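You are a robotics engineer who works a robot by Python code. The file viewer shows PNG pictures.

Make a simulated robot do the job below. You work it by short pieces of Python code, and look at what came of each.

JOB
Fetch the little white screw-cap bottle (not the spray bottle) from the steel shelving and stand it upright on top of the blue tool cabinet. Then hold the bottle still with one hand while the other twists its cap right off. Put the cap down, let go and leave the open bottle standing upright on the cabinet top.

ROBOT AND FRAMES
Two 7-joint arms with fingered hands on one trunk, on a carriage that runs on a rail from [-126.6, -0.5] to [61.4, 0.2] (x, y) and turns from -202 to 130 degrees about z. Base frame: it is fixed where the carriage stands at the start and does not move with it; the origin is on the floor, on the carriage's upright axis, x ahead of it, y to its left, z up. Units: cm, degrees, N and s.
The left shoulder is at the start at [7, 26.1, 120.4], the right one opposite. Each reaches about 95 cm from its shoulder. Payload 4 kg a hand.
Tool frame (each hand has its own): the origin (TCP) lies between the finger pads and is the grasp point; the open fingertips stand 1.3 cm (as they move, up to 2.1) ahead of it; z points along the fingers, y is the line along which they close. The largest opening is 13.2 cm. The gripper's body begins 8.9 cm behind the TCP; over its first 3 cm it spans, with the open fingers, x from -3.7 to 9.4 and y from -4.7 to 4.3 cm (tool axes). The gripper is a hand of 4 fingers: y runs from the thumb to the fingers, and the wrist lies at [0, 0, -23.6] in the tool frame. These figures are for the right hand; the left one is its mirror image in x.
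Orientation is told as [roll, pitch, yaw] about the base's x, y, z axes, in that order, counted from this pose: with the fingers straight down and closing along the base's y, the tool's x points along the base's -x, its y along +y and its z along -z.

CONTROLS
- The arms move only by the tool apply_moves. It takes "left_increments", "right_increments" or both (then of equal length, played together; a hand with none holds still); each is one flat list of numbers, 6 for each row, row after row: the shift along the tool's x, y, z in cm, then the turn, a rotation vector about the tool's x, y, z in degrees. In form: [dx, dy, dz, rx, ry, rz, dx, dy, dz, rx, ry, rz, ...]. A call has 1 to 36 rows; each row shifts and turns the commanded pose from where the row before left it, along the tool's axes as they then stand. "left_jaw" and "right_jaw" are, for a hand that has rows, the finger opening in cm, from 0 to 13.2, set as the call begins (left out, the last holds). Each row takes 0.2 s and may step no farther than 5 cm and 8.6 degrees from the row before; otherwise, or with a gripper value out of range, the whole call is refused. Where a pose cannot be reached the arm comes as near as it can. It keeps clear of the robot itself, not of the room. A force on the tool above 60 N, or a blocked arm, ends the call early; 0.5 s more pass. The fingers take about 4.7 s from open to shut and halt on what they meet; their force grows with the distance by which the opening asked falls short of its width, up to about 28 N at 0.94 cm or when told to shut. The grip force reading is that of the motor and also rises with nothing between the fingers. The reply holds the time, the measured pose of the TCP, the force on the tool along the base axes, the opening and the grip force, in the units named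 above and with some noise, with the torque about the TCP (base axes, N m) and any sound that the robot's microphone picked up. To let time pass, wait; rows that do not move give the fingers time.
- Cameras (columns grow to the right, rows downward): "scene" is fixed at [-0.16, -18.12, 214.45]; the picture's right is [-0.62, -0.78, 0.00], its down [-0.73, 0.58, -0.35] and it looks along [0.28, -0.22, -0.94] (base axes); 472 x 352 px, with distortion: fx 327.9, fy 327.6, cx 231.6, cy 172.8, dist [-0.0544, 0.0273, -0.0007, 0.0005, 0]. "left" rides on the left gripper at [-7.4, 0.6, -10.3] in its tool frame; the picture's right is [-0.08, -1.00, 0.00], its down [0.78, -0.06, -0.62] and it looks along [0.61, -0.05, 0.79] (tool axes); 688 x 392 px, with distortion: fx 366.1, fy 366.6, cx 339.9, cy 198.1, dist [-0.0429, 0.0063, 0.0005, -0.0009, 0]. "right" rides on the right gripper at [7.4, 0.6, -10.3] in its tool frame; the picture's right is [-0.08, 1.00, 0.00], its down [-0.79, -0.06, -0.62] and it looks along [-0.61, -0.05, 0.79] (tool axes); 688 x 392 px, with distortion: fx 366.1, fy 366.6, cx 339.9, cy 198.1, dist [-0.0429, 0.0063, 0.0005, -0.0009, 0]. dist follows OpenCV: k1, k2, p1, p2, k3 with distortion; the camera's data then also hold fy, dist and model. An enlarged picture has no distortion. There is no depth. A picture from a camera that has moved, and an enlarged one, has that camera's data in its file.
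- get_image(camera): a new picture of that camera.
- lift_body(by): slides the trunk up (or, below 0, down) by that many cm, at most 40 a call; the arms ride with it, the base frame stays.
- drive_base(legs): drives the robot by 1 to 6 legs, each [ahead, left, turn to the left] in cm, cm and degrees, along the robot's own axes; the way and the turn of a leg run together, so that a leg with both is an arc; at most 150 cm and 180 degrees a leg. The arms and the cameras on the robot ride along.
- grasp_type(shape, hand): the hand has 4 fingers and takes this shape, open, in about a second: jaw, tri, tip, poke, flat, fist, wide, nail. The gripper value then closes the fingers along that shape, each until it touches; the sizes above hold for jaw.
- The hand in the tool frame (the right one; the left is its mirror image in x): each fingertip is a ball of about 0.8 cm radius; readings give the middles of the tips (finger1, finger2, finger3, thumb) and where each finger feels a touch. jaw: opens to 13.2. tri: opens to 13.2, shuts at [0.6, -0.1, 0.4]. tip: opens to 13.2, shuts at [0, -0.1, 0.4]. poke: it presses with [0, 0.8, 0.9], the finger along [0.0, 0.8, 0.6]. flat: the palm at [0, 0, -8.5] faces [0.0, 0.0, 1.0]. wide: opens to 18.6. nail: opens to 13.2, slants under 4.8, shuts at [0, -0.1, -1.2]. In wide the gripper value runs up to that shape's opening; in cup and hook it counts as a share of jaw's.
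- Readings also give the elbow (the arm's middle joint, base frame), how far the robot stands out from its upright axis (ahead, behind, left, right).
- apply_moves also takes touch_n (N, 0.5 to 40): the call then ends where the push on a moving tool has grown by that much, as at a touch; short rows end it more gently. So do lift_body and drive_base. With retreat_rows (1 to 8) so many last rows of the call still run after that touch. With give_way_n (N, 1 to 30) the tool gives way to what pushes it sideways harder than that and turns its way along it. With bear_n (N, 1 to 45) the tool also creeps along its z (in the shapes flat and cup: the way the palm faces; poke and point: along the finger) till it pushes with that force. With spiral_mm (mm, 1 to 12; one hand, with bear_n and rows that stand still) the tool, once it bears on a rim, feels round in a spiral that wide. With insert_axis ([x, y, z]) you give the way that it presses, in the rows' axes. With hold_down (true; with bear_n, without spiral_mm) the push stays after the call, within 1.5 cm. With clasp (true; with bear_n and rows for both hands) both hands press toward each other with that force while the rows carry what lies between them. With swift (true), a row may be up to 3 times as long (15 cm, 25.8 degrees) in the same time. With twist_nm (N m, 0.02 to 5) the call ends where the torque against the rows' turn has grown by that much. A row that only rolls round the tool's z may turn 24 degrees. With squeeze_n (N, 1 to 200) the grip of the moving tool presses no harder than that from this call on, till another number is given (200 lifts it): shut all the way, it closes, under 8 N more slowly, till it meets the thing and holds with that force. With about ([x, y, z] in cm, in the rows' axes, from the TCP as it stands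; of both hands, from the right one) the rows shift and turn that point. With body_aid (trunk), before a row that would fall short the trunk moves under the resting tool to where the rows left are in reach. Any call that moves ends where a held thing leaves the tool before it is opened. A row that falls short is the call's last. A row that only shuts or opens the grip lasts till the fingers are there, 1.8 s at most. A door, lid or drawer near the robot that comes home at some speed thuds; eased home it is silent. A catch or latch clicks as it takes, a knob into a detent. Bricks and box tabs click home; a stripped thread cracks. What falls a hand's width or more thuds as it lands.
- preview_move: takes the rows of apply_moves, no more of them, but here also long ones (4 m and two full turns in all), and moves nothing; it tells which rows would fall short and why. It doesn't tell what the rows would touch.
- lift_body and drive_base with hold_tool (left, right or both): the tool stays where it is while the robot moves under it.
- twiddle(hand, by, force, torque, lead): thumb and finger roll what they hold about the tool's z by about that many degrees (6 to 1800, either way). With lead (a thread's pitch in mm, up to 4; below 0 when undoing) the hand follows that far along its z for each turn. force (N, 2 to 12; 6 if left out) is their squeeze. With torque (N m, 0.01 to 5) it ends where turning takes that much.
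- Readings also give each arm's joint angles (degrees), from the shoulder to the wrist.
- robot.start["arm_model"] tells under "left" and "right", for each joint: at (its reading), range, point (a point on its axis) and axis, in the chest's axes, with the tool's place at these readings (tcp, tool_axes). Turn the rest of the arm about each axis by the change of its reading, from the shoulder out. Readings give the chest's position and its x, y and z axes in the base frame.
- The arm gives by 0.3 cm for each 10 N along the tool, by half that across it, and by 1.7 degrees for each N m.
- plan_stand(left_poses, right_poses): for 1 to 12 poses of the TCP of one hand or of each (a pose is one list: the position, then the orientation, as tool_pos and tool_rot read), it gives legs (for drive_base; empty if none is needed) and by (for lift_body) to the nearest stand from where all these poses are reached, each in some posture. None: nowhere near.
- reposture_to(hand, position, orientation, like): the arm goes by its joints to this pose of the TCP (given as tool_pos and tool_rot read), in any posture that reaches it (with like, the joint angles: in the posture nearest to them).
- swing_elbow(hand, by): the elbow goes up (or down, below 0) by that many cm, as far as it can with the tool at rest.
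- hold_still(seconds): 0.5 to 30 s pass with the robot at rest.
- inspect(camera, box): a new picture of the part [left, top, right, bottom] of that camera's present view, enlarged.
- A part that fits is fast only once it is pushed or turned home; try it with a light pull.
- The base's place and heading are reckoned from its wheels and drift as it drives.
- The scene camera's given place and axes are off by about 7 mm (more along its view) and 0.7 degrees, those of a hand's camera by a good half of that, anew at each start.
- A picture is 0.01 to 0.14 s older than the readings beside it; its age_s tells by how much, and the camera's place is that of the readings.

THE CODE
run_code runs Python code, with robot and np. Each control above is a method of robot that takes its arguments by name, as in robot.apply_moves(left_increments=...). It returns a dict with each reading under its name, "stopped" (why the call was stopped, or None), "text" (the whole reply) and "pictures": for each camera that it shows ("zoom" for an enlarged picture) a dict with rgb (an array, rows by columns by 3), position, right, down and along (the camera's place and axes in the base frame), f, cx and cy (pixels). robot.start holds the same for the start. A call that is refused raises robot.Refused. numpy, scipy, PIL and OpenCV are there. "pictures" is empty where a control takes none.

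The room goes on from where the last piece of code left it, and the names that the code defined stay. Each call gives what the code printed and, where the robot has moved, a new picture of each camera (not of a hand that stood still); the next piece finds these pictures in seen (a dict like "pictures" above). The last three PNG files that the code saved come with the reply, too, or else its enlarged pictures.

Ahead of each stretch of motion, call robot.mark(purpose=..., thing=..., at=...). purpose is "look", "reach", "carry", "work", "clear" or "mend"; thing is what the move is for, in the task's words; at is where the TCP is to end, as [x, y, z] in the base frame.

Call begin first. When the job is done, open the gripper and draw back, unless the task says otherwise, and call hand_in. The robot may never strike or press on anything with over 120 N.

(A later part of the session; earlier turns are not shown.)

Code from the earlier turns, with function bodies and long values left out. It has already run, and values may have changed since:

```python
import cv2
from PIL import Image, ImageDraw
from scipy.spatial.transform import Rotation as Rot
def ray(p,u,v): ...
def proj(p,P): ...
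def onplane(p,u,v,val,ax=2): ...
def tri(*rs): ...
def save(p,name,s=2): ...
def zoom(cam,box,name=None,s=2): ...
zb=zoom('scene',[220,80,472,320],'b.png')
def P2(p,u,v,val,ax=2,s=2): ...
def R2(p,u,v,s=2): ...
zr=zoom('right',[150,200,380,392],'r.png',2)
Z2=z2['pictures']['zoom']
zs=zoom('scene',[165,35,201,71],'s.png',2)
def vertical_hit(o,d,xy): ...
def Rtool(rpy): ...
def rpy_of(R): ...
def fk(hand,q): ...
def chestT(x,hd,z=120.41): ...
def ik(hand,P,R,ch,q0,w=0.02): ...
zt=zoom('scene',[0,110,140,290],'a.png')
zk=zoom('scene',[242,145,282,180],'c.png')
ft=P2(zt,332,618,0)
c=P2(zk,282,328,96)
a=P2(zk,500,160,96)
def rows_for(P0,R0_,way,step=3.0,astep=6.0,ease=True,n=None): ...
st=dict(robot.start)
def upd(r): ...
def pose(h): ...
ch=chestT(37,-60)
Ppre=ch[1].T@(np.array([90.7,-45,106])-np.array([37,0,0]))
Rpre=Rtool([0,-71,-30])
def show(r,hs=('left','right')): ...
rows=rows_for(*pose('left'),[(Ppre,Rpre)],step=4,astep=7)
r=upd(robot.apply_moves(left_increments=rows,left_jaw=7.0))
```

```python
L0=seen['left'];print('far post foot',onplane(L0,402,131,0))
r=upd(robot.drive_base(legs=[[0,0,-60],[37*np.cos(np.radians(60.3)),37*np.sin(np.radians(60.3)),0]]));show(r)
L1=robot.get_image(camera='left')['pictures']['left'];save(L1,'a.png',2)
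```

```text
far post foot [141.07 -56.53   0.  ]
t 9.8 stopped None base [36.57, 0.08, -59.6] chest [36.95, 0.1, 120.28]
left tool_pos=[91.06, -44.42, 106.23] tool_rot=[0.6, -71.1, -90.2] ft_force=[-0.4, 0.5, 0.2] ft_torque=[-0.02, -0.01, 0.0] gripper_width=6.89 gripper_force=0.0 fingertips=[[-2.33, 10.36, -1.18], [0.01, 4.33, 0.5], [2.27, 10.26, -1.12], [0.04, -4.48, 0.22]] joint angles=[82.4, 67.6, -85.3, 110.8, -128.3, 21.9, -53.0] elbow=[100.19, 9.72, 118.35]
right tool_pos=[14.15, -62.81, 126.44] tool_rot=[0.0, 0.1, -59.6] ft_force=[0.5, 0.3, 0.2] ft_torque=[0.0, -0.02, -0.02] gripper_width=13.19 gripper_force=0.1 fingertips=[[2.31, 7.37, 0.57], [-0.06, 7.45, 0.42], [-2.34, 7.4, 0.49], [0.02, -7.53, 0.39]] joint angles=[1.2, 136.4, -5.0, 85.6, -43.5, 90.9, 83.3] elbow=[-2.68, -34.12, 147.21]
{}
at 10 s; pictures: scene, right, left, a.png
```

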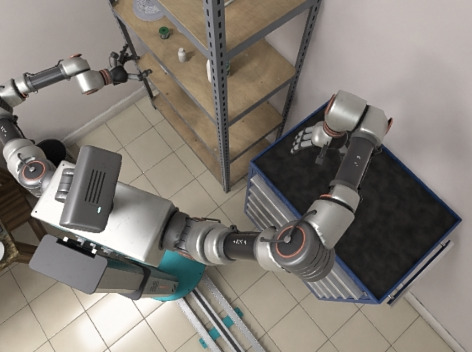

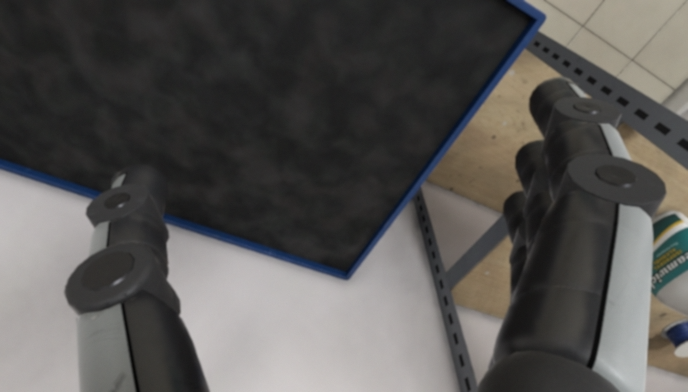

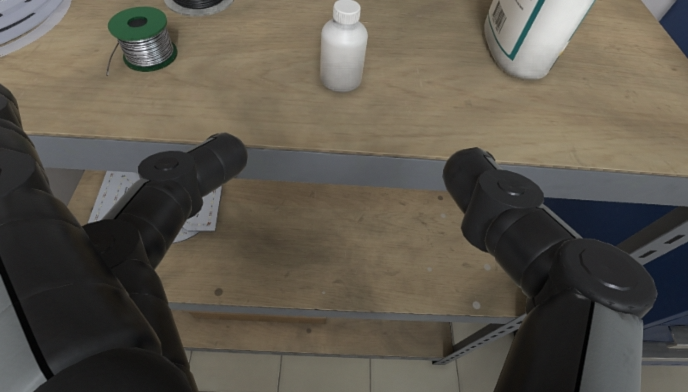

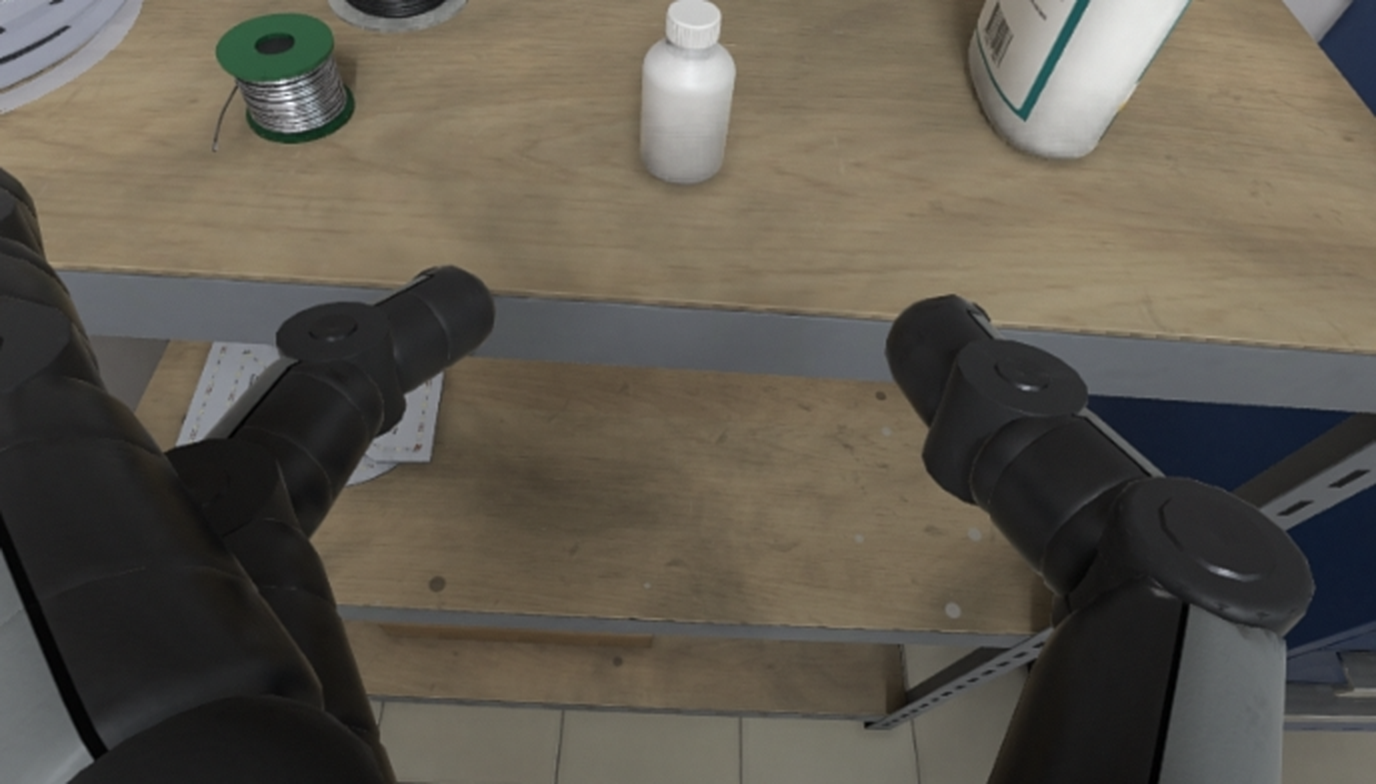

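```python
Rr1=seen['right']
zl1=zoom('left',[250,0,440,108],'a.png')
print('cap top',tri(R2(zs,436,283),R2(L1,694,13)))
print('wire',tri(ray(Z2,84,97),R2(L1,215,150)), tri(R2(zr,938,626),R2(L1,215,150)))
print('spool hole',tri(ray(Z2,142,61),R2(L1,274,43)))
for h in (95,95.5,96,96.5): print(h,'edge',P2(L1,680,300,h),'bottle front',P2(L1,682,183,h))
print('cab corner',tri(R2(zk,236,318),ray(Rr1,546,16)),tri(R2(zb,520,56),ray(Rr1,348,280)))
print('tips',proj(L1,[pose('left')[0]+pose('left')[1]@np.array(t) for t in st['left_fingertips']])*2)
```

```text
cap top (array([ 90.85, -62.98, 102.09]), [0.022804705487685564, 0.022804705487716046])
wire (array([108.71, -59.34,  97.42]), [0.022418901868308905, 0.0224189018683025]) (array([108.96, -59.68,  96.9 ]), [0.21780205122054233, 0.21780205122054036])
spool hole (array([107.72, -64.52,  98.69]), [0.047254655717638774, 0.04725465571764353])
95 edge [ 90.66 -55.46  95.  ] bottle front [ 90.78 -62.09  95.  ]
95.5 edge [ 90.69 -55.03  95.5 ] bottle front [ 90.79 -61.51  95.5 ]
96 edge [ 90.71 -54.6   96.  ] bottle front [ 90.81 -60.92  96.  ]
96.5 edge [ 90.73 -54.17  96.5 ] bottle front [ 90.83 -60.34  96.5 ]
cab corner (array([ 33.43, -54.2 ,  97.07]), [0.3630444337530843, 0.36304443375306733]) (array([  34.78, -101.86,   94.51]), [0.01340164111713131, 0.013401641117140067])
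tips [[-51.79 231.2 ]
 [435.87 331.8 ]
 [ 93.02 469.75]
 [931.87 373.19]]
at 10 s; pictures: a.png
```

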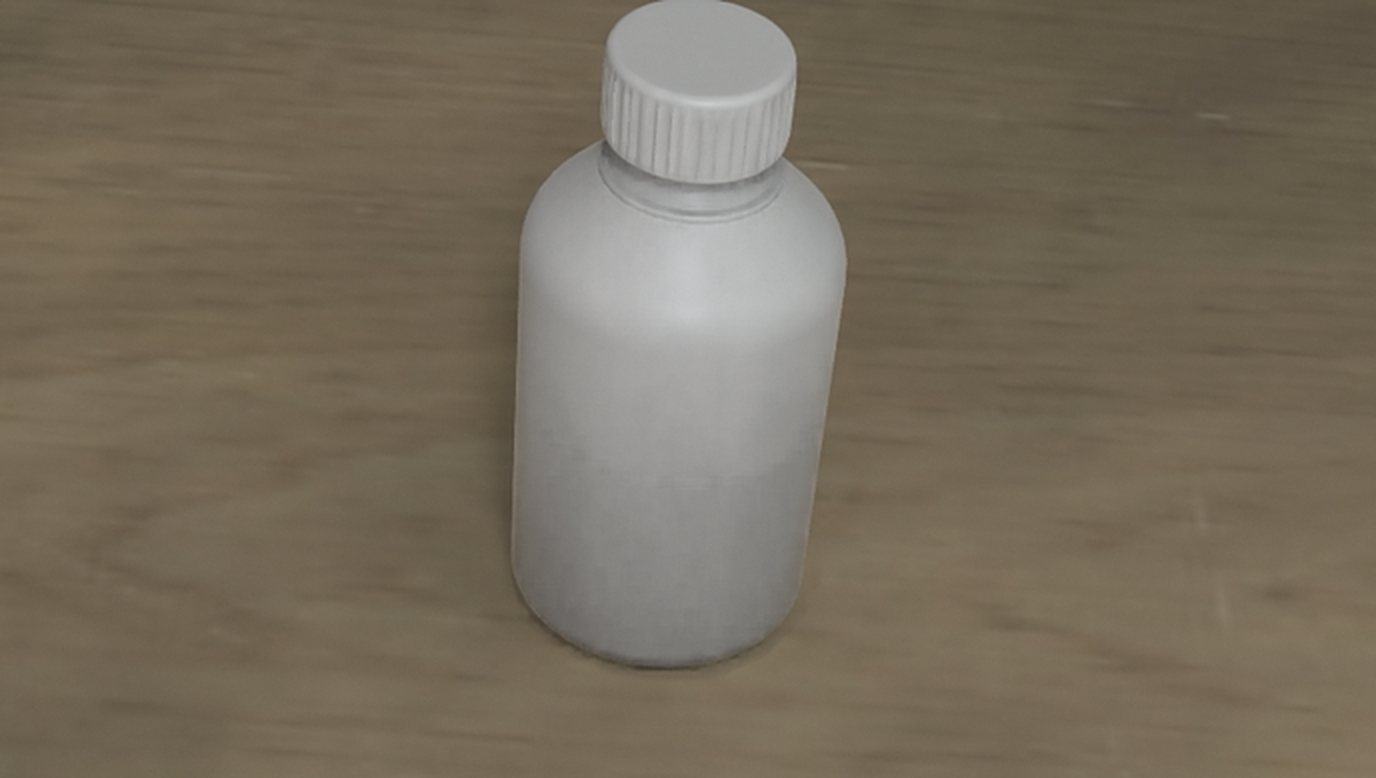

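```python
RG=Rtool([0,-71,-90])
r=upd(robot.apply_moves(left_increments=rows_for(*pose('left'),[([90.9,-56.3,101.3],RG)],step=2.5)));show(r,['left'])
L2=robot.get_image(camera='left')['pictures']['left'];save(L2,'b.png',2)
uv=proj(L2,[90.85,-63,99])[0];print(uv)
zl2=zoom('left',[int(uv[0]-140),int(uv[1]-85),int(uv[0]+140),int(uv[1]+75)],'a.png')
```

```text
t 11.6 stopped None base [36.58, 0.08, -59.6] chest [37.0, 0.06, 120.28]
left tool_pos=[90.92, -56.37, 100.99] tool_rot=[0.0, -70.9, -90.1] ft_force=[0.1, -0.5, -1.0] ft_torque=[0.01, -0.01, -0.01] gripper_width=6.89 gripper_force=0.0 fingertips=[[-2.33, 10.36, -1.18], [0.01, 4.33, 0.5], [2.27, 10.26, -1.12], [0.04, -4.48, 0.22]] joint angles=[78.9, 48.9, -86.2, 89.3, -130.3, 17.4, -54.9] elbow=[98.55, -2.22, 115.45]
{}
[343.29  92.58]
at 12 s; pictures: scene, left, b.png, a.png
```

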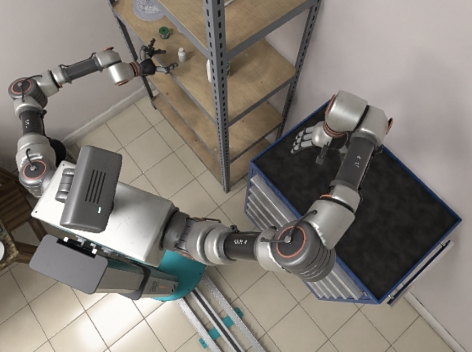

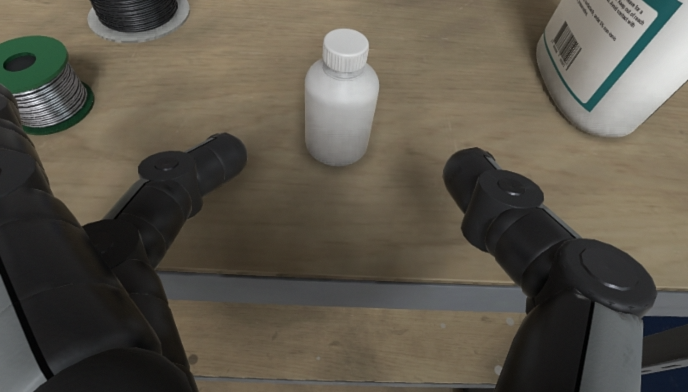

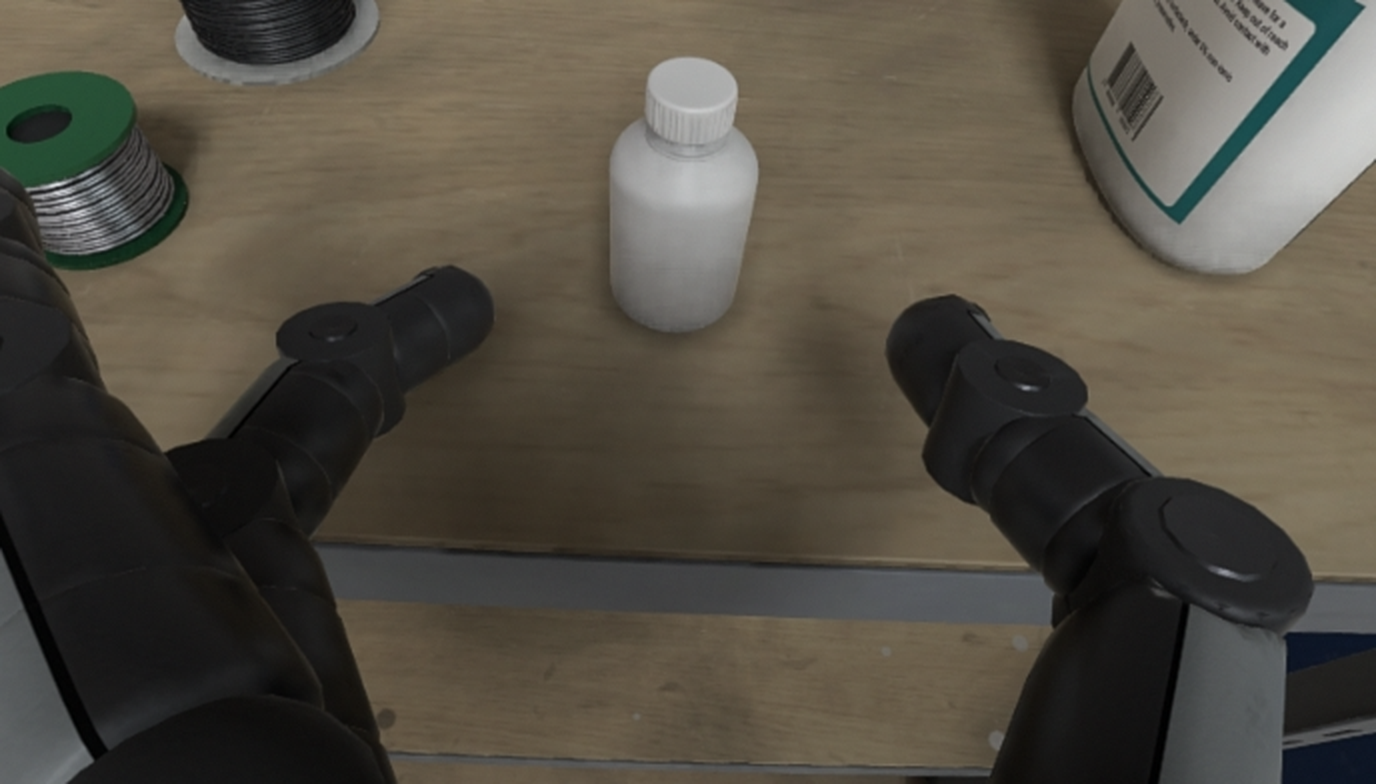

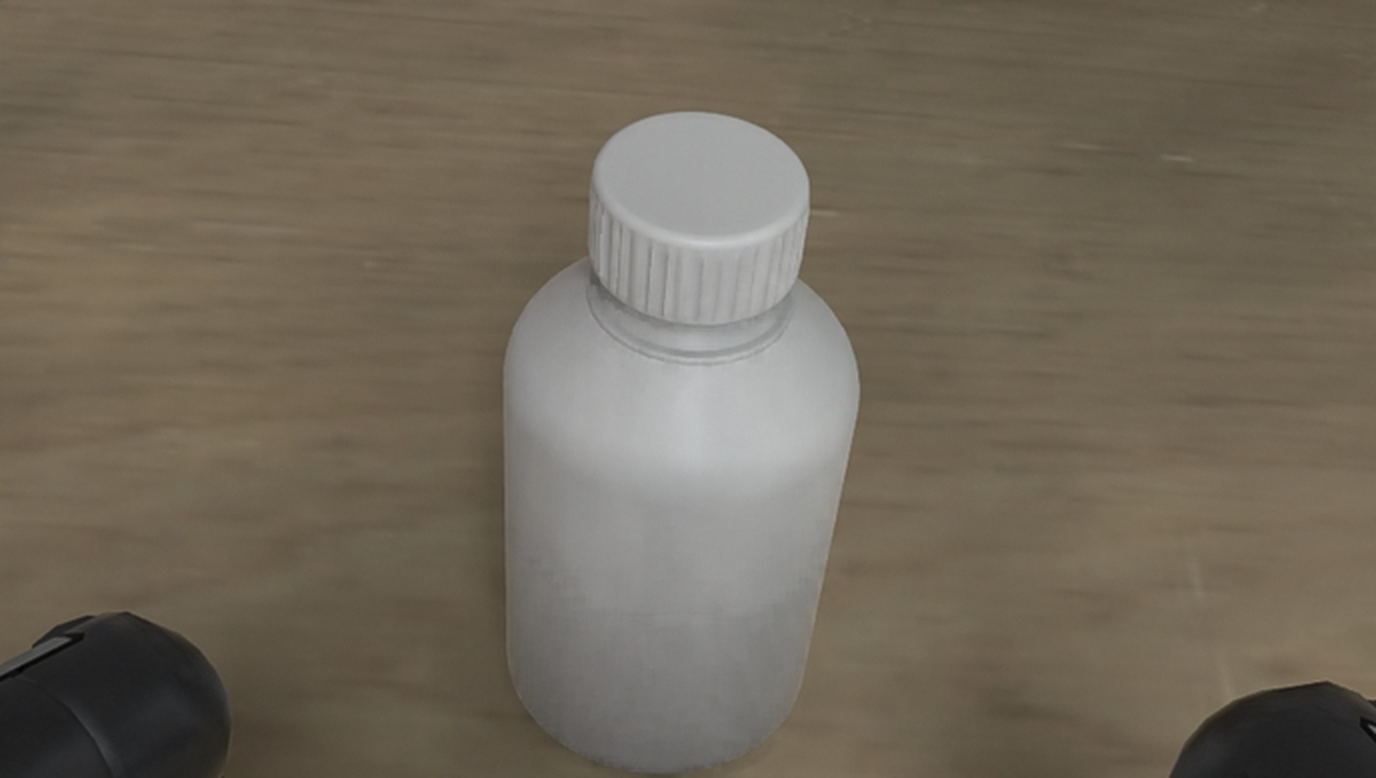

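```python
ct=tri(R2(zl1,700,49),R2(zl2,701,177));print('cap top',ct)
print('scratch',tri(R2(zl1,1212,116),R2(zl2,1178,158)),tri(R2(zl1,1203,516),R2(zl2,1196,583)),tri(R2(zl1,362,210),R2(zl2,372,264)))
print('edge',tri(R2(L1,680,300),R2(L2,652,557)))
for p,nm,pts in((zl1,'1',dict(cap=((603,72),(797,87)),body=((520,290),(843,310)))),(zl2,'2',dict(cap=((590,195),(809,212)),body=((503,395),(857,420))))):
    for k,(a,b_) in pts.items():
        d1=R2(p,*a)[1];d2=R2(p,*b_)[1];ang=np.arccos(d1@d2);dm=(d1+d2)/np.linalg.norm(d1+d2)
        c=vertical_hit(p['position'],dm,ct[0][:2]);print(nm,k,c,2*np.sin(ang/2)*np.linalg.norm(c-p['position']))
yb=ct[0][1]
print('cap lower edge',P2(zl2,692,324,yb+0.97,1),'neck ring',P2(zl2,688,364,yb+0.95,1),'bottom',P2(zl2,655,772,yb+1.6,1))
```

```text
cap top (array([ 91.  , -60.59, 103.44]), [0.06999812587369454, 0.06999812587370714])
scratch (array([ 83.  , -73.98,  95.57]), [0.1252921188146301, 0.12529211881464697]) (array([ 83.98, -64.79,  95.56]), [0.1333635665422622, 0.1333635665422598]) (array([ 94.86, -67.97,  96.89]), [0.03351724748513774, 0.033517247485113234])
edge (array([ 90.96, -54.5 ,  96.13]), [0.2505316634958128, 0.25053166349582534])
1 cap [ 90.91 -60.59 103.16] 1.8177914423414625
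1 body [ 90.9  -60.59 100.89] 3.2602645299265687
2 cap [ 91.06 -60.59 103.2 ] 1.6591344724325805
2 body [ 91.06 -60.59 101.25] 3.005655448970038
cap lower edge [ 91.07 -59.62 102.87] neck ring [ 91.07 -59.64 102.48] bottom [ 91.03 -58.99  98.26]
at 12 s; pictures: none, as the robot has not moved
```

```python
g=robot.get_image(camera='left');print(g['text']);L2b=g['pictures']['left']
for p in (L1,zl1,L2,zl2,L2b): print(p['position'],np.round(p['along'],4).tolist(),p['f'],p['cx'],p['cy'])
yb=-62.85
for p,top,low,bot in((zl1,(700,49),(695,184),(657,668)),(zl2,(701,177),(692,324),(655,772))):
    print('top',P2(p,*top,yb,1),'low',P2(p,*low,yb+.97,1),'bot',P2(p,*bot,yb+1.6,1))
print(P2(L2,692,82,yb,1),P2(L2,674,333,yb+1.6,1))
# shelf height by photo-consistency of the wood between the two views
def ortho(p,h,x0,x1,y0,y1,res=0.05):
    xs=np.arange(x0,x1,res);ys=np.arange(y0,y1,res);X,Y=np.meshgrid(xs,ys)
    uv=proj(p,np.c_[X.ravel(),Y.ravel(),np.full(X.size,h)]).astype(np.float32)
    return cv2.remap(p['rgb'],uv[:,0].reshape(X.shape),uv[:,1].reshape(X.shape),cv2.INTER_LINEAR)
def hp(a):
    a=a.astype(np.float32).mean(2);return cv2.GaussianBlur(a,(0,0),1.2)-cv2.GaussianBlur(a,(0,0),12)
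for reg in [(83.5,87.5,-72,-64),(94.5,97.5,-72,-63)]:
  out=[]
  for h in np.arange(94.5,98.1,0.25):
    a=hp(ortho(zl1,h,*reg));b_=hp(ortho(zl2,h,*reg))
    m=cv2.matchTemplate(a,b_[14:-14,12:-12],cv2.TM_CCOEFF_NORMED);k=np.unravel_index(m.argmax(),m.shape)
    out.append((float(h),round(float(m.max()),2),round((k[1]-12)*.05,2),round((k[0]-14)*.05,2)))
  print(np.array(out).T)
```

```text
taken
[ 91.59 -37.07 116.46] [-0.0417, -0.5454, -0.8371] 366.1 339.9 198.1
[ 91.59 -37.07 116.46] [-0.0417, -0.5454, -0.8371] 1282.9 325.0 704.9
[ 91.59 -48.87 111.29] [-0.0492, -0.5418, -0.839] 366.1 339.9 198.1
[ 91.59 -48.87 111.29] [-0.0492, -0.5418, -0.839] 869.8 335.7 462.2
[ 91.59 -48.87 111.29] [-0.0492, -0.5418, -0.839] 366.1 339.9 198.1
top [ 90.87 -62.85 102.2 ] low [ 90.83 -61.88 101.34] bot [ 90.79 -61.25  95.59]
top [ 90.97 -62.85 101.91] low [ 90.97 -61.88 101.1 ] bot [ 90.9  -61.25  95.35]
[ 90.98 -62.85 101.96] [ 90.88 -61.25  95.32]
[[94.5  94.75 95.   95.25 95.5  95.75 96.   96.25 96.5  96.75 97.   97.25
  97.5  97.75 98.  ]
 [ 0.96  0.95  0.94  0.94  0.94  0.92  0.91  0.89  0.86  0.84  0.78  0.72
   0.67  0.64  0.61]
 [-0.1  -0.15 -0.15 -0.15 -0.2  -0.2  -0.25 -0.3  -0.3  -0.3  -0.35 -0.35
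  -0.35 -0.45 -0.45]
 [-0.6  -0.55 -0.45 -0.4  -0.35 -0.25 -0.2  -0.15 -0.05  0.    0.05  0.1
   0.15  0.1   0.15]]
[[94.5  94.75 95.   95.25 95.5  95.75 96.   96.25 96.5  96.75 97.   97.25
  97.5  97.75 98.  ]
 [ 0.86  0.9   0.92  0.93  0.9   0.9   0.87  0.83  0.81  0.75  0.69  0.64
   0.31  0.18  0.5 ]
 [-0.1  -0.1  -0.05 -0.05 -0.05  0.    0.    0.05  0.05  0.1   0.1   0.1
   0.15  0.2  -0.6 ]
 [-0.65 -0.6  -0.5  -0.45 -0.4  -0.3  -0.25 -0.2  -0.1  -0.05  0.    0.05
   0.2   0.    0.7 ]]
at 12 s; pictures: none, as the robot has not moved
```

```python
def ball(dr,p,C,rad,s=2,col=(255,0,0)):
    d=C-p['position'];d/=np.linalg.norm(d);a=np.cross(d,[0.3,0.5,0.8]);a/=np.linalg.norm(a);b=np.cross(d,a)
    th=np.linspace(0,2*np.pi,40);uv=(proj(p,C+rad*(np.outer(np.cos(th),a)+np.outer(np.sin(th),b)))+.5)*s-.5
    dr.line([tuple(x) for x in uv],fill=col,width=1);c=(proj(p,C)[0]+.5)*s-.5;dr.ellipse([c[0]-2,c[1]-2,c[0]+2,c[1]+2],fill=col)
def ring(dr,p,C,rad,s=2,col=(0,255,0)):
    th=np.linspace(0,2*np.pi,50);uv=(proj(p,np.array(C)+rad*np.c_[np.cos(th),np.sin(th),0*th])+.5)*s-.5
    dr.line([tuple(x) for x in uv],fill=col,width=1)
def tips(h):
    P,R=pose(h);return [P+R@np.array(t) for t in st[h+'_fingertips']]
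def overlay(p,name,hs,rings=(),s=2):
    im=Image.fromarray(p['rgb']);im=im.resize((im.width*s,im.height*s),Image.LANCZOS);dr=ImageDraw.Draw(im)
    for h in hs:
        for t in tips(h): ball(dr,p,t,0.8,s)
    for C,rad in rings: ring(dr,p,C,rad,s)
    im.save(name)
q1=zoom('left',[130,60,580,316]);overlay(q1,'a.png',['left'])
q2=zoom('right',[0,0,688,392]);overlay(q2,'b.png',['right'])
q3=zoom('scene',[135,35,200,85]);overlay(q3,'c.png',['left'])
P,R=pose('left');print(R.T@(q1['position']-P))
```

```text
[ -7.28   0.66 -10.46]
at 12 s; pictures: a.png, b.png, c.png
```

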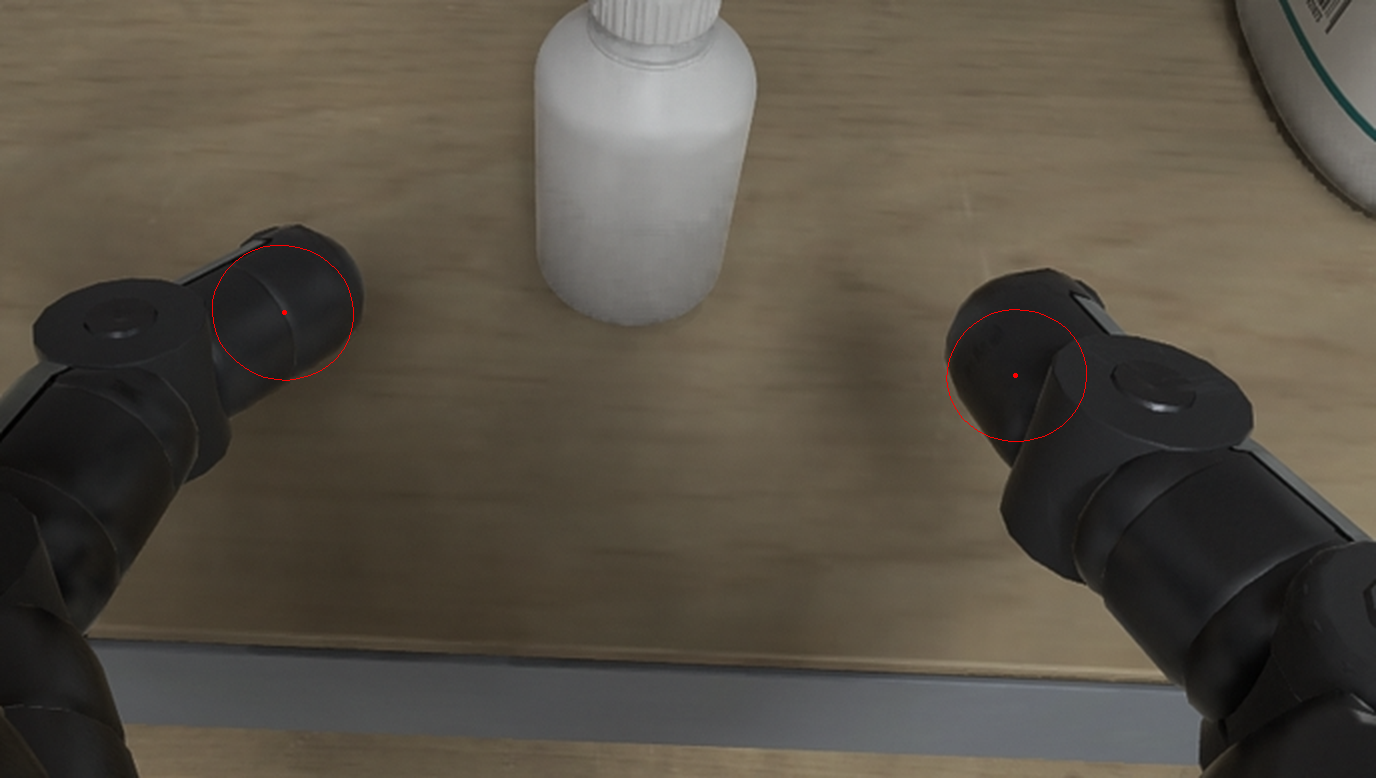

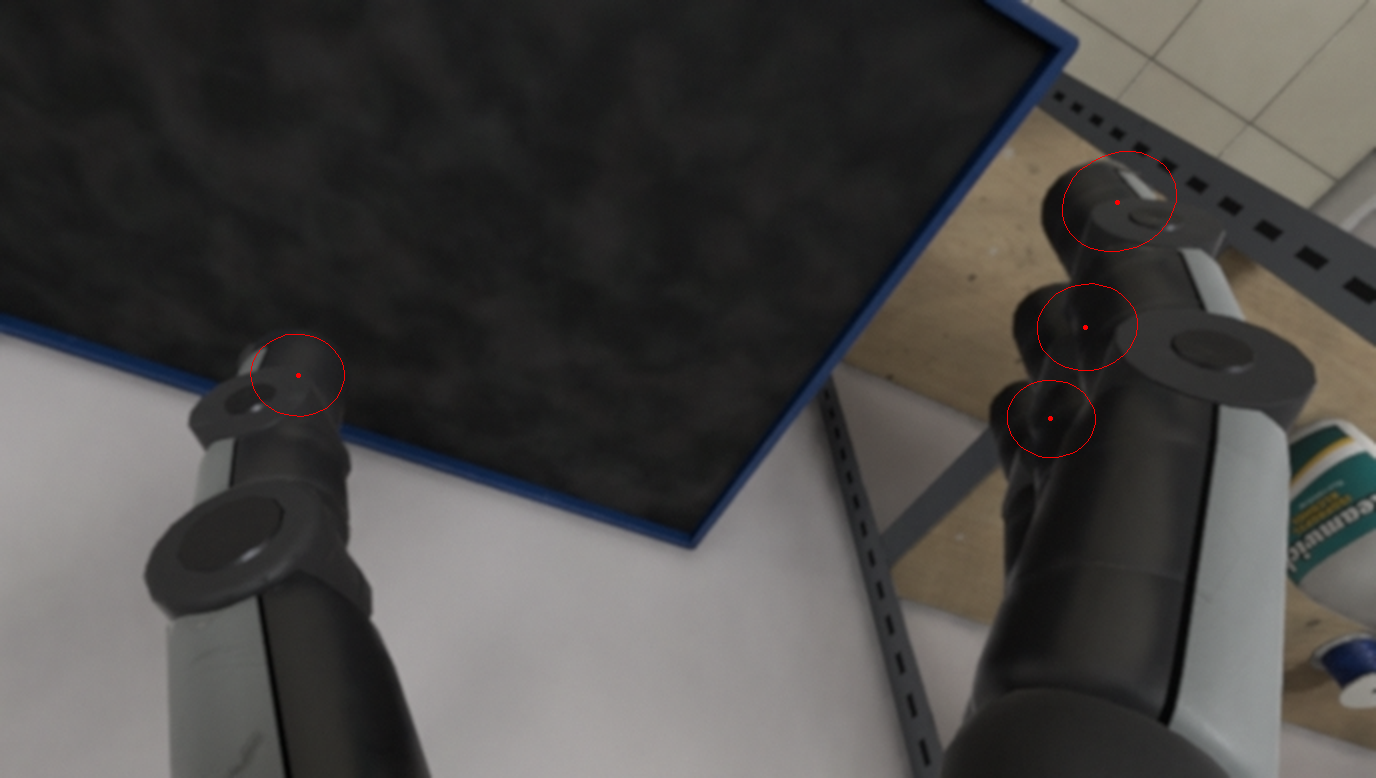

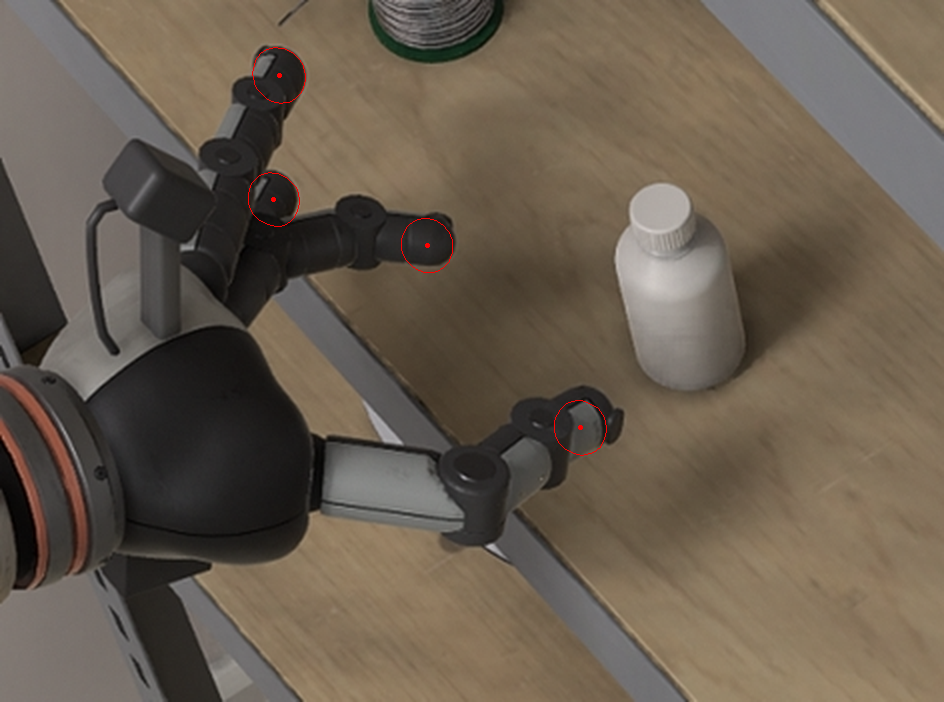

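```python
robot.mark(purpose='reach',thing='little white screw-cap bottle',at=[90.97,-62.5,98.7])
r=upd(robot.apply_moves(left_increments=rows_for(*pose('left'),[([90.97,-62.5,98.7],RG)],step=1.5),left_jaw=5.0));show(r,['left'])
rg=[([90.9,-62.85,102.0],0.97),([90.9,-62.85,98.55],1.75)]
q1=zoom('left',[130,30,580,286]);overlay(q1,'a.png',['left'],rg)
q3=zoom('scene',[160,32,208,70]);overlay(q3,'c.png',['left'],rg)
```

```text
t 13.2 stopped None base [36.58, 0.08, -59.6] chest [37.04, 0.14, 120.28]
left tool_pos=[90.96, -62.63, 98.88] tool_rot=[0.1, -71.0, -90.2] ft_force=[0.5, -0.2, -0.4] ft_torque=[0.02, -0.01, 0.02] gripper_width=5.01 gripper_force=0.1 fingertips=[[-2.32, 10.17, -1.18], [0.0, 3.31, 0.49], [2.27, 10.23, -1.22], [0.01, -3.53, 0.25]] joint angles=[82.7, 38.5, -94.6, 74.3, -125.4, 10.4, -56.2] elbow=[96.63, -8.47, 115.88]
{}
at 13 s; pictures: scene, left, a.png, c.png
```

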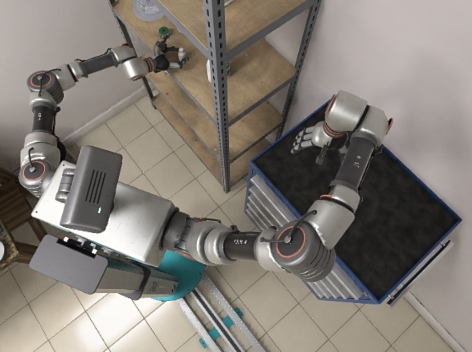

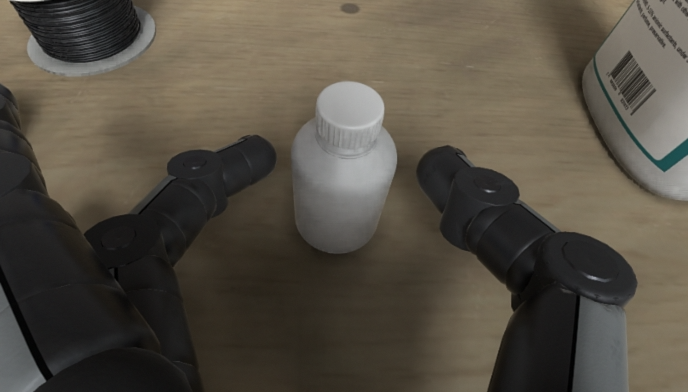

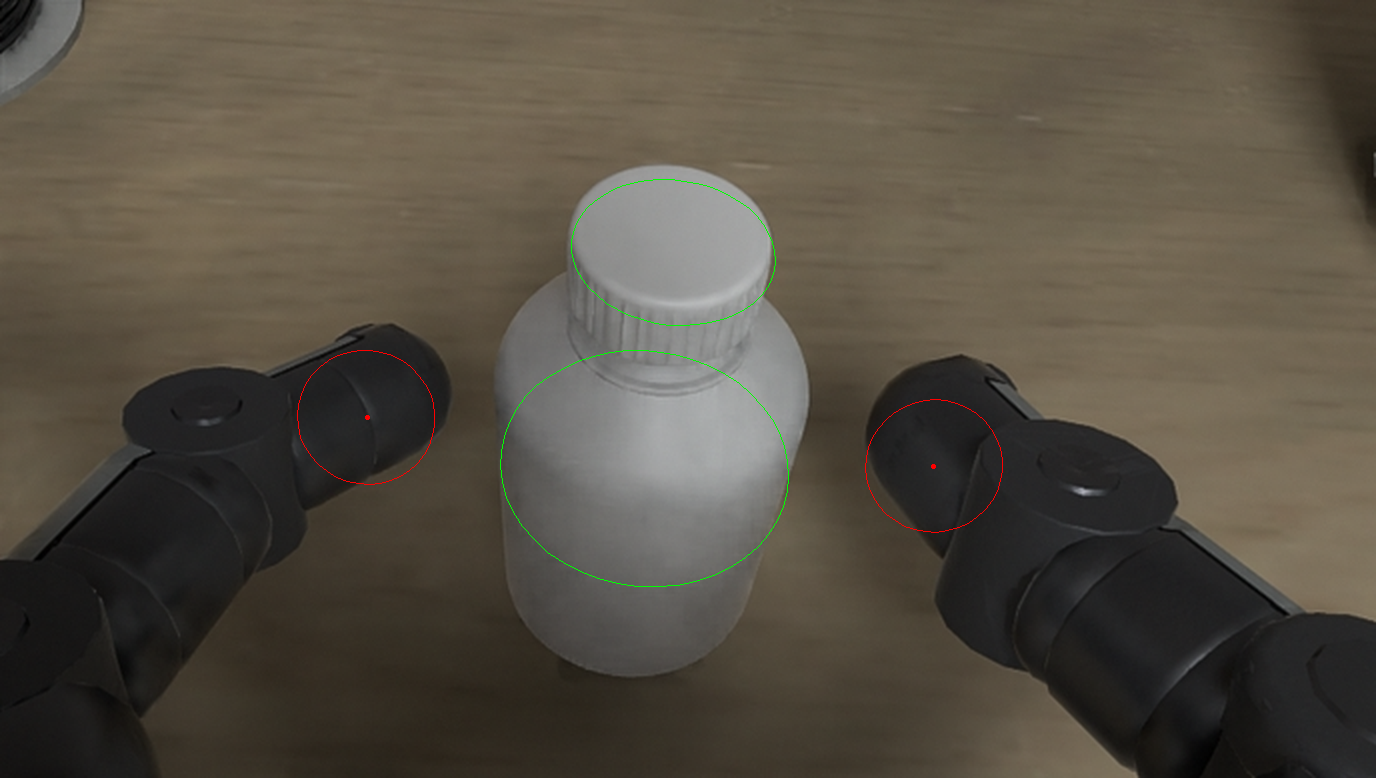

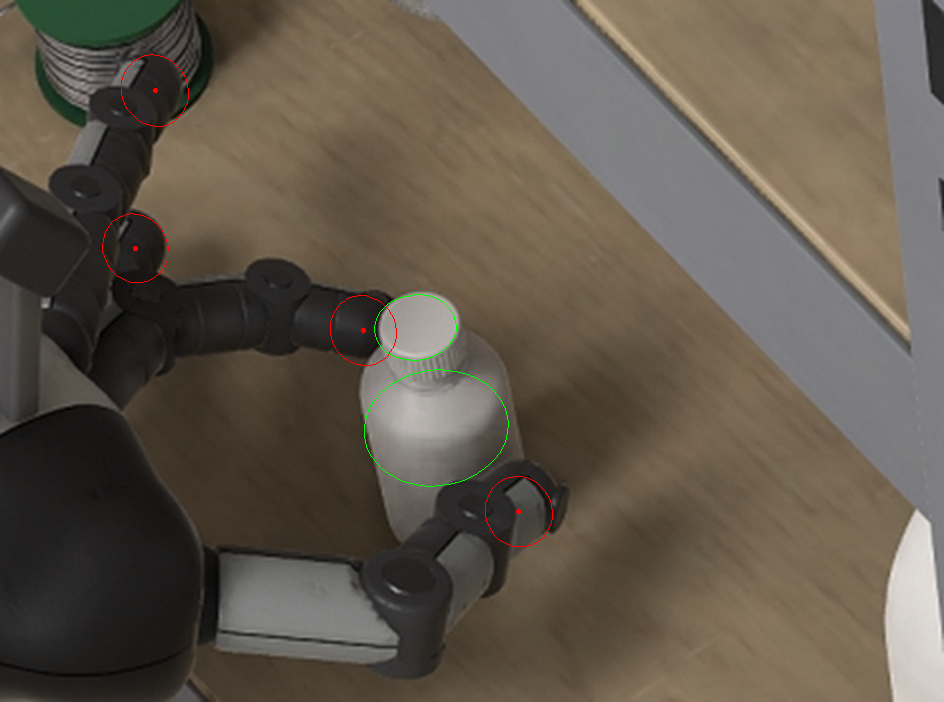

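```python
P,R=pose('left')
rows=list(R.T@np.array([0,0.12,-0.1]))+[0,0,0]+[0]*6*6
r=upd(robot.apply_moves(left_increments=[float(x) for x in rows],left_jaw=0,squeeze_n=15));print(r['text'])
q1=zoom('left',[130,30,580,286]);overlay(q1,'a.png',['left'],rg)
q3=zoom('scene',[160,32,208,70]);overlay(q3,'c.png',['left'],rg)
```

```text
t: 15.0
left_tool_pos: [90.92, -62.4, 98.7]
left_tool_rot: [0.1, -71.0, -90.2]
left_ft_force: [-0.2, -0.1, 0.2]
left_mean force: [0.31, 0.2, -0.01]
left_ft_torque: [-0.01, 0.02, -0.01]
left_gripper_width: 3.15
left_gripper_force: 15.4
left_shape: tip
left_fingertips: [[-2.25, 8.86, -0.24], [0.0, 2.12, 0.36], [2.28, 8.95, -0.19], [-0.04, -2.58, 0.29]]
left_touch: [-, [0.03, 1.57, 0.37], -, [-0.03, -2.05, 0.4]]
left_joint angles: [82.3, 38.7, -94.0, 74.7, -125.9, 10.7, -56.1]
left_elbow: [96.69, -8.44, 115.91]
right_tool_pos: [14.27, -62.87, 126.25]
right_tool_rot: [0.0, 0.1, -59.6]
right_ft_force: [0.2, -0.3, 1.0]
right_mean force: [-0.15, -0.04, -0.08]
right_ft_torque: [0.02, 0.01, 0.03]
right_gripper_width: 13.19
right_gripper_force: 0.1
right_shape: jaw
right_fingertips: [[2.31, 7.37, 0.57], [-0.06, 7.45, 0.42], [-2.34, 7.4, 0.49], [0.02, -7.53, 0.39]]
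right_joint angles: [1.2, 136.5, -5.0, 85.5, -43.5, 91.0, 83.3]
right_elbow: [-3.13, -34.12, 147.3]
left joints allow a turn about the tool's z of: [170.0, -320.0]
trunk travel left (down, up): [-68.0, 26.0]
robot x, y, heading: [36.58, 0.08, -59.6]
stands out: [87.3, 103.3, 54.2, 165.7]
chest position: [37.04, 0.12, 120.28]
chest axes: [[0.506, -0.8625, 0.0], [0.8625, 0.506, 0.0], [0.0, 0.0, 1.0]]
at 15 s; pictures: scene, left, a.png, c.png
```

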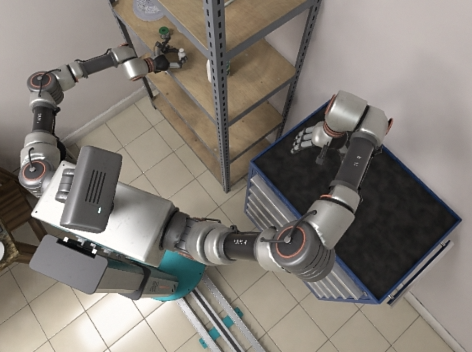

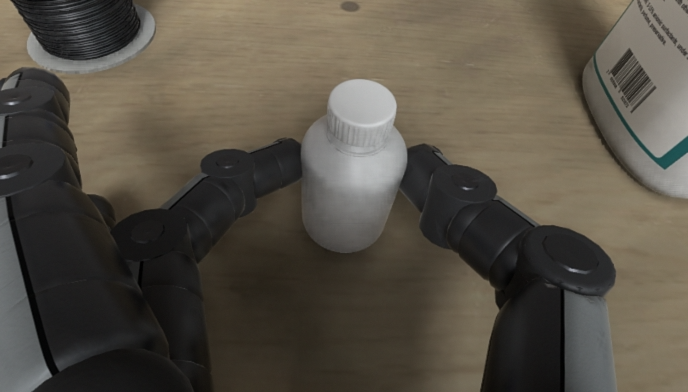

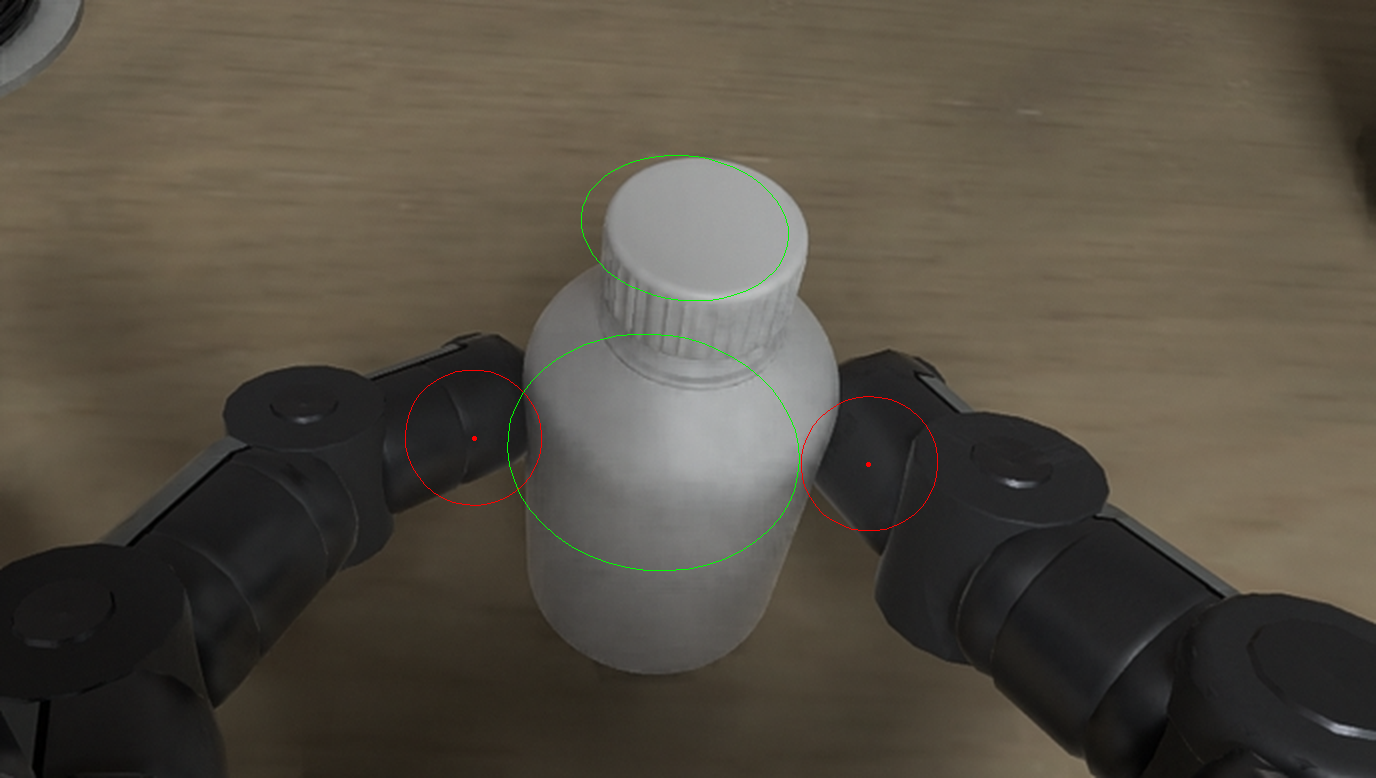

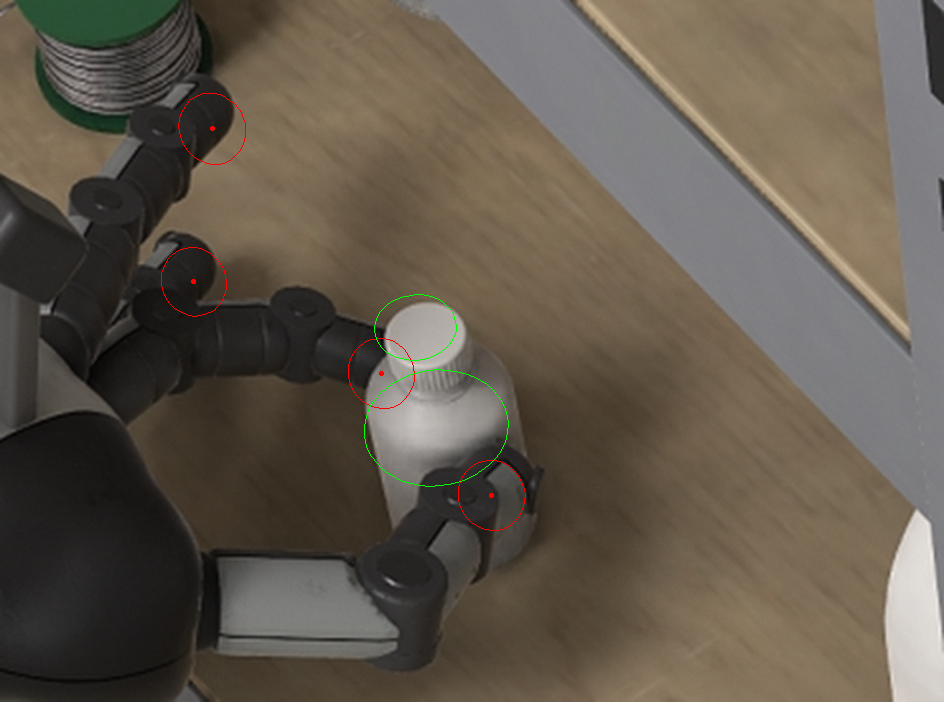

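```python
from scipy.interpolate import CubicSpline
Pg,Rg=pose('left');axis_tool=Rg.T@np.array([0,0,1.]);pin_tool=np.array([0,-0.24,0.39])
Lgrasp=q1
def spline_way(P0,pts,rots,n=60):
    K=np.array([P0]+pts,float);s=np.r_[0,np.cumsum(np.linalg.norm(np.diff(K,axis=0),axis=1))]
    cs=CubicSpline(s,K,bc_type='natural');ss=np.linspace(0,s[-1],n+1)[1:];rots=np.array(rots,float)
    return [(cs(u),Rtool([np.interp(u,s,rots[:,k]) for k in range(3)])) for u in ss]
way=spline_way(Pg,[[90.9,-61.8,100.7],[90,-55,103.5],[80,-46,105],[56,-43,105],[36,-47,105],[22.5,-58,103],[18,-65.5,100.8]],
  [[0,-71,y] for y in (-90.2,-90.2,-90.5,-93,-104,-114,-119,-120)])
rowsC=rows_for(Pg,Rg,way,step=3.5,n=34)
a=np.array(rowsC).reshape(-1,6);print(np.linalg.norm(a[:,:3],axis=1))
print(robot.preview_move(left_increments=rowsC)['text'])
ch=chestT(37,-59.6,120.28);q=np.array(st['left_joint angles'])
for P,R in way[::6]+way[-1:]:
    q,e,pts=ik('left',P,R,ch,q);print(P,q.round(),round(e,2),pts[3])
q=np.array(st['right_joint angles'])
for u in np.linspace(0,1,6):
    q,e,pts=ik('right',np.array([14,-63,126])*(1-u)+u*np.array([18,-66,101]),Rtool([0,0,-60+100*u]),ch,q);print(q.round(),round(e,2),pts[3])
```

```text
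[0.49 0.97 1.45 1.93 2.43 2.91 3.39 3.4  3.4  3.41 3.41 3.41 3.41 3.41
 3.41 3.41 3.41 3.41 3.41 3.41 3.41 3.41 3.41 3.41 3.41 3.41 3.41 3.41
 2.92 2.43 1.95 1.46 0.97 0.49]
left hand would fall short: row 30, 31, 32, 33, 34 (row 30: joint 2, 5 at its end (1 is at the shoulder); short by 1.9 cm and 0.0 degrees; no clear posture reaches the last pose from here; with body_aid the robot looks for a place from which the rows are in reach)
left fingertips at the last pose, as now bent (base frame): [[25.5, -70.6, 103.2], [19.7, -67.0, 100.8], [26.2, -69.3, 98.8], [15.6, -64.6, 100.8]]
[ 90.91 -62.   100.25] [  84.   40.  -95.   77. -125.   11.  -56.] 0.01 [ 97.    -8.11 116.83]
[ 89.4  -53.54 103.71] [  82.   53.  -87.   97. -132.   21.  -51.] 0.09 [ 99.64   0.14 117.12]
[ 82.48 -47.12 104.81] [  77.   59.  -79.  118. -143.   33.  -39.] 0.09 [100.06   4.07 115.94]
[ 73.43 -44.01 105.22] [  74.   55.  -75.  131. -150.   46.  -32.] 0.05 [ 99.58   1.83 114.35]
[ 64.07 -42.91 105.12] [  72.   44.  -74.  138. -156.   58.  -28.] 0.04 [ 97.51  -4.72 111.96]
[ 54.55 -43.08 105.  ] [  70.   29.  -75.  138. -160.   69.  -26.] 0.03 [ 92.64 -13.   109.5 ]
[ 45.1  -44.18 105.09] [  70.   14.  -77.  133. -163.   75.  -26.] 0.03 [ 85.72 -20.02 108.23]
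[ 36.12 -46.94 105.  ] [  76.    0.  -83.  121. -163.   71.  -22.] 0.16 [ 78.85 -25.55 111.44]
[ 28.12 -52.02 104.32] [  78.  -12.  -86.  104. -163.   63.  -21.] 0.06 [ 71.61 -28.54 113.24]
[ 21.84 -58.94 102.75] [  75.  -22.  -85.   82. -162.   50.  -29.] 0.12 [ 64.86 -29.21 111.82]
[ 18.  -65.5 100.8] [  67.  -22.  -80.   71. -160.   36.  -44.] 5.34 [ 64.23 -28.06 107.82]
[  2. 136.  -5.  86. -44.  91.  84.] 0.0 [ -3.2  -34.5  147.01]
[ -1. 131.  -3.  90. -49.  87.  69.] 0.01 [ -4.72 -36.55 144.39]
[ -4. 126.  -0.  94. -55.  83.  53.] 0.01 [ -5.7  -38.65 141.7 ]
[ -9. 122.   2.  96. -59.  79.  37.] 0.02 [ -6.14 -40.69 139.1 ]
[-16. 119.   5.  97. -64.  75.  19.] 0.02 [ -6.04 -42.65 136.75]
[-25. 117.   8.  97. -67.  70.   1.] 0.03 [ -5.39 -44.57 134.71]
at 15 s; pictures: scene
```

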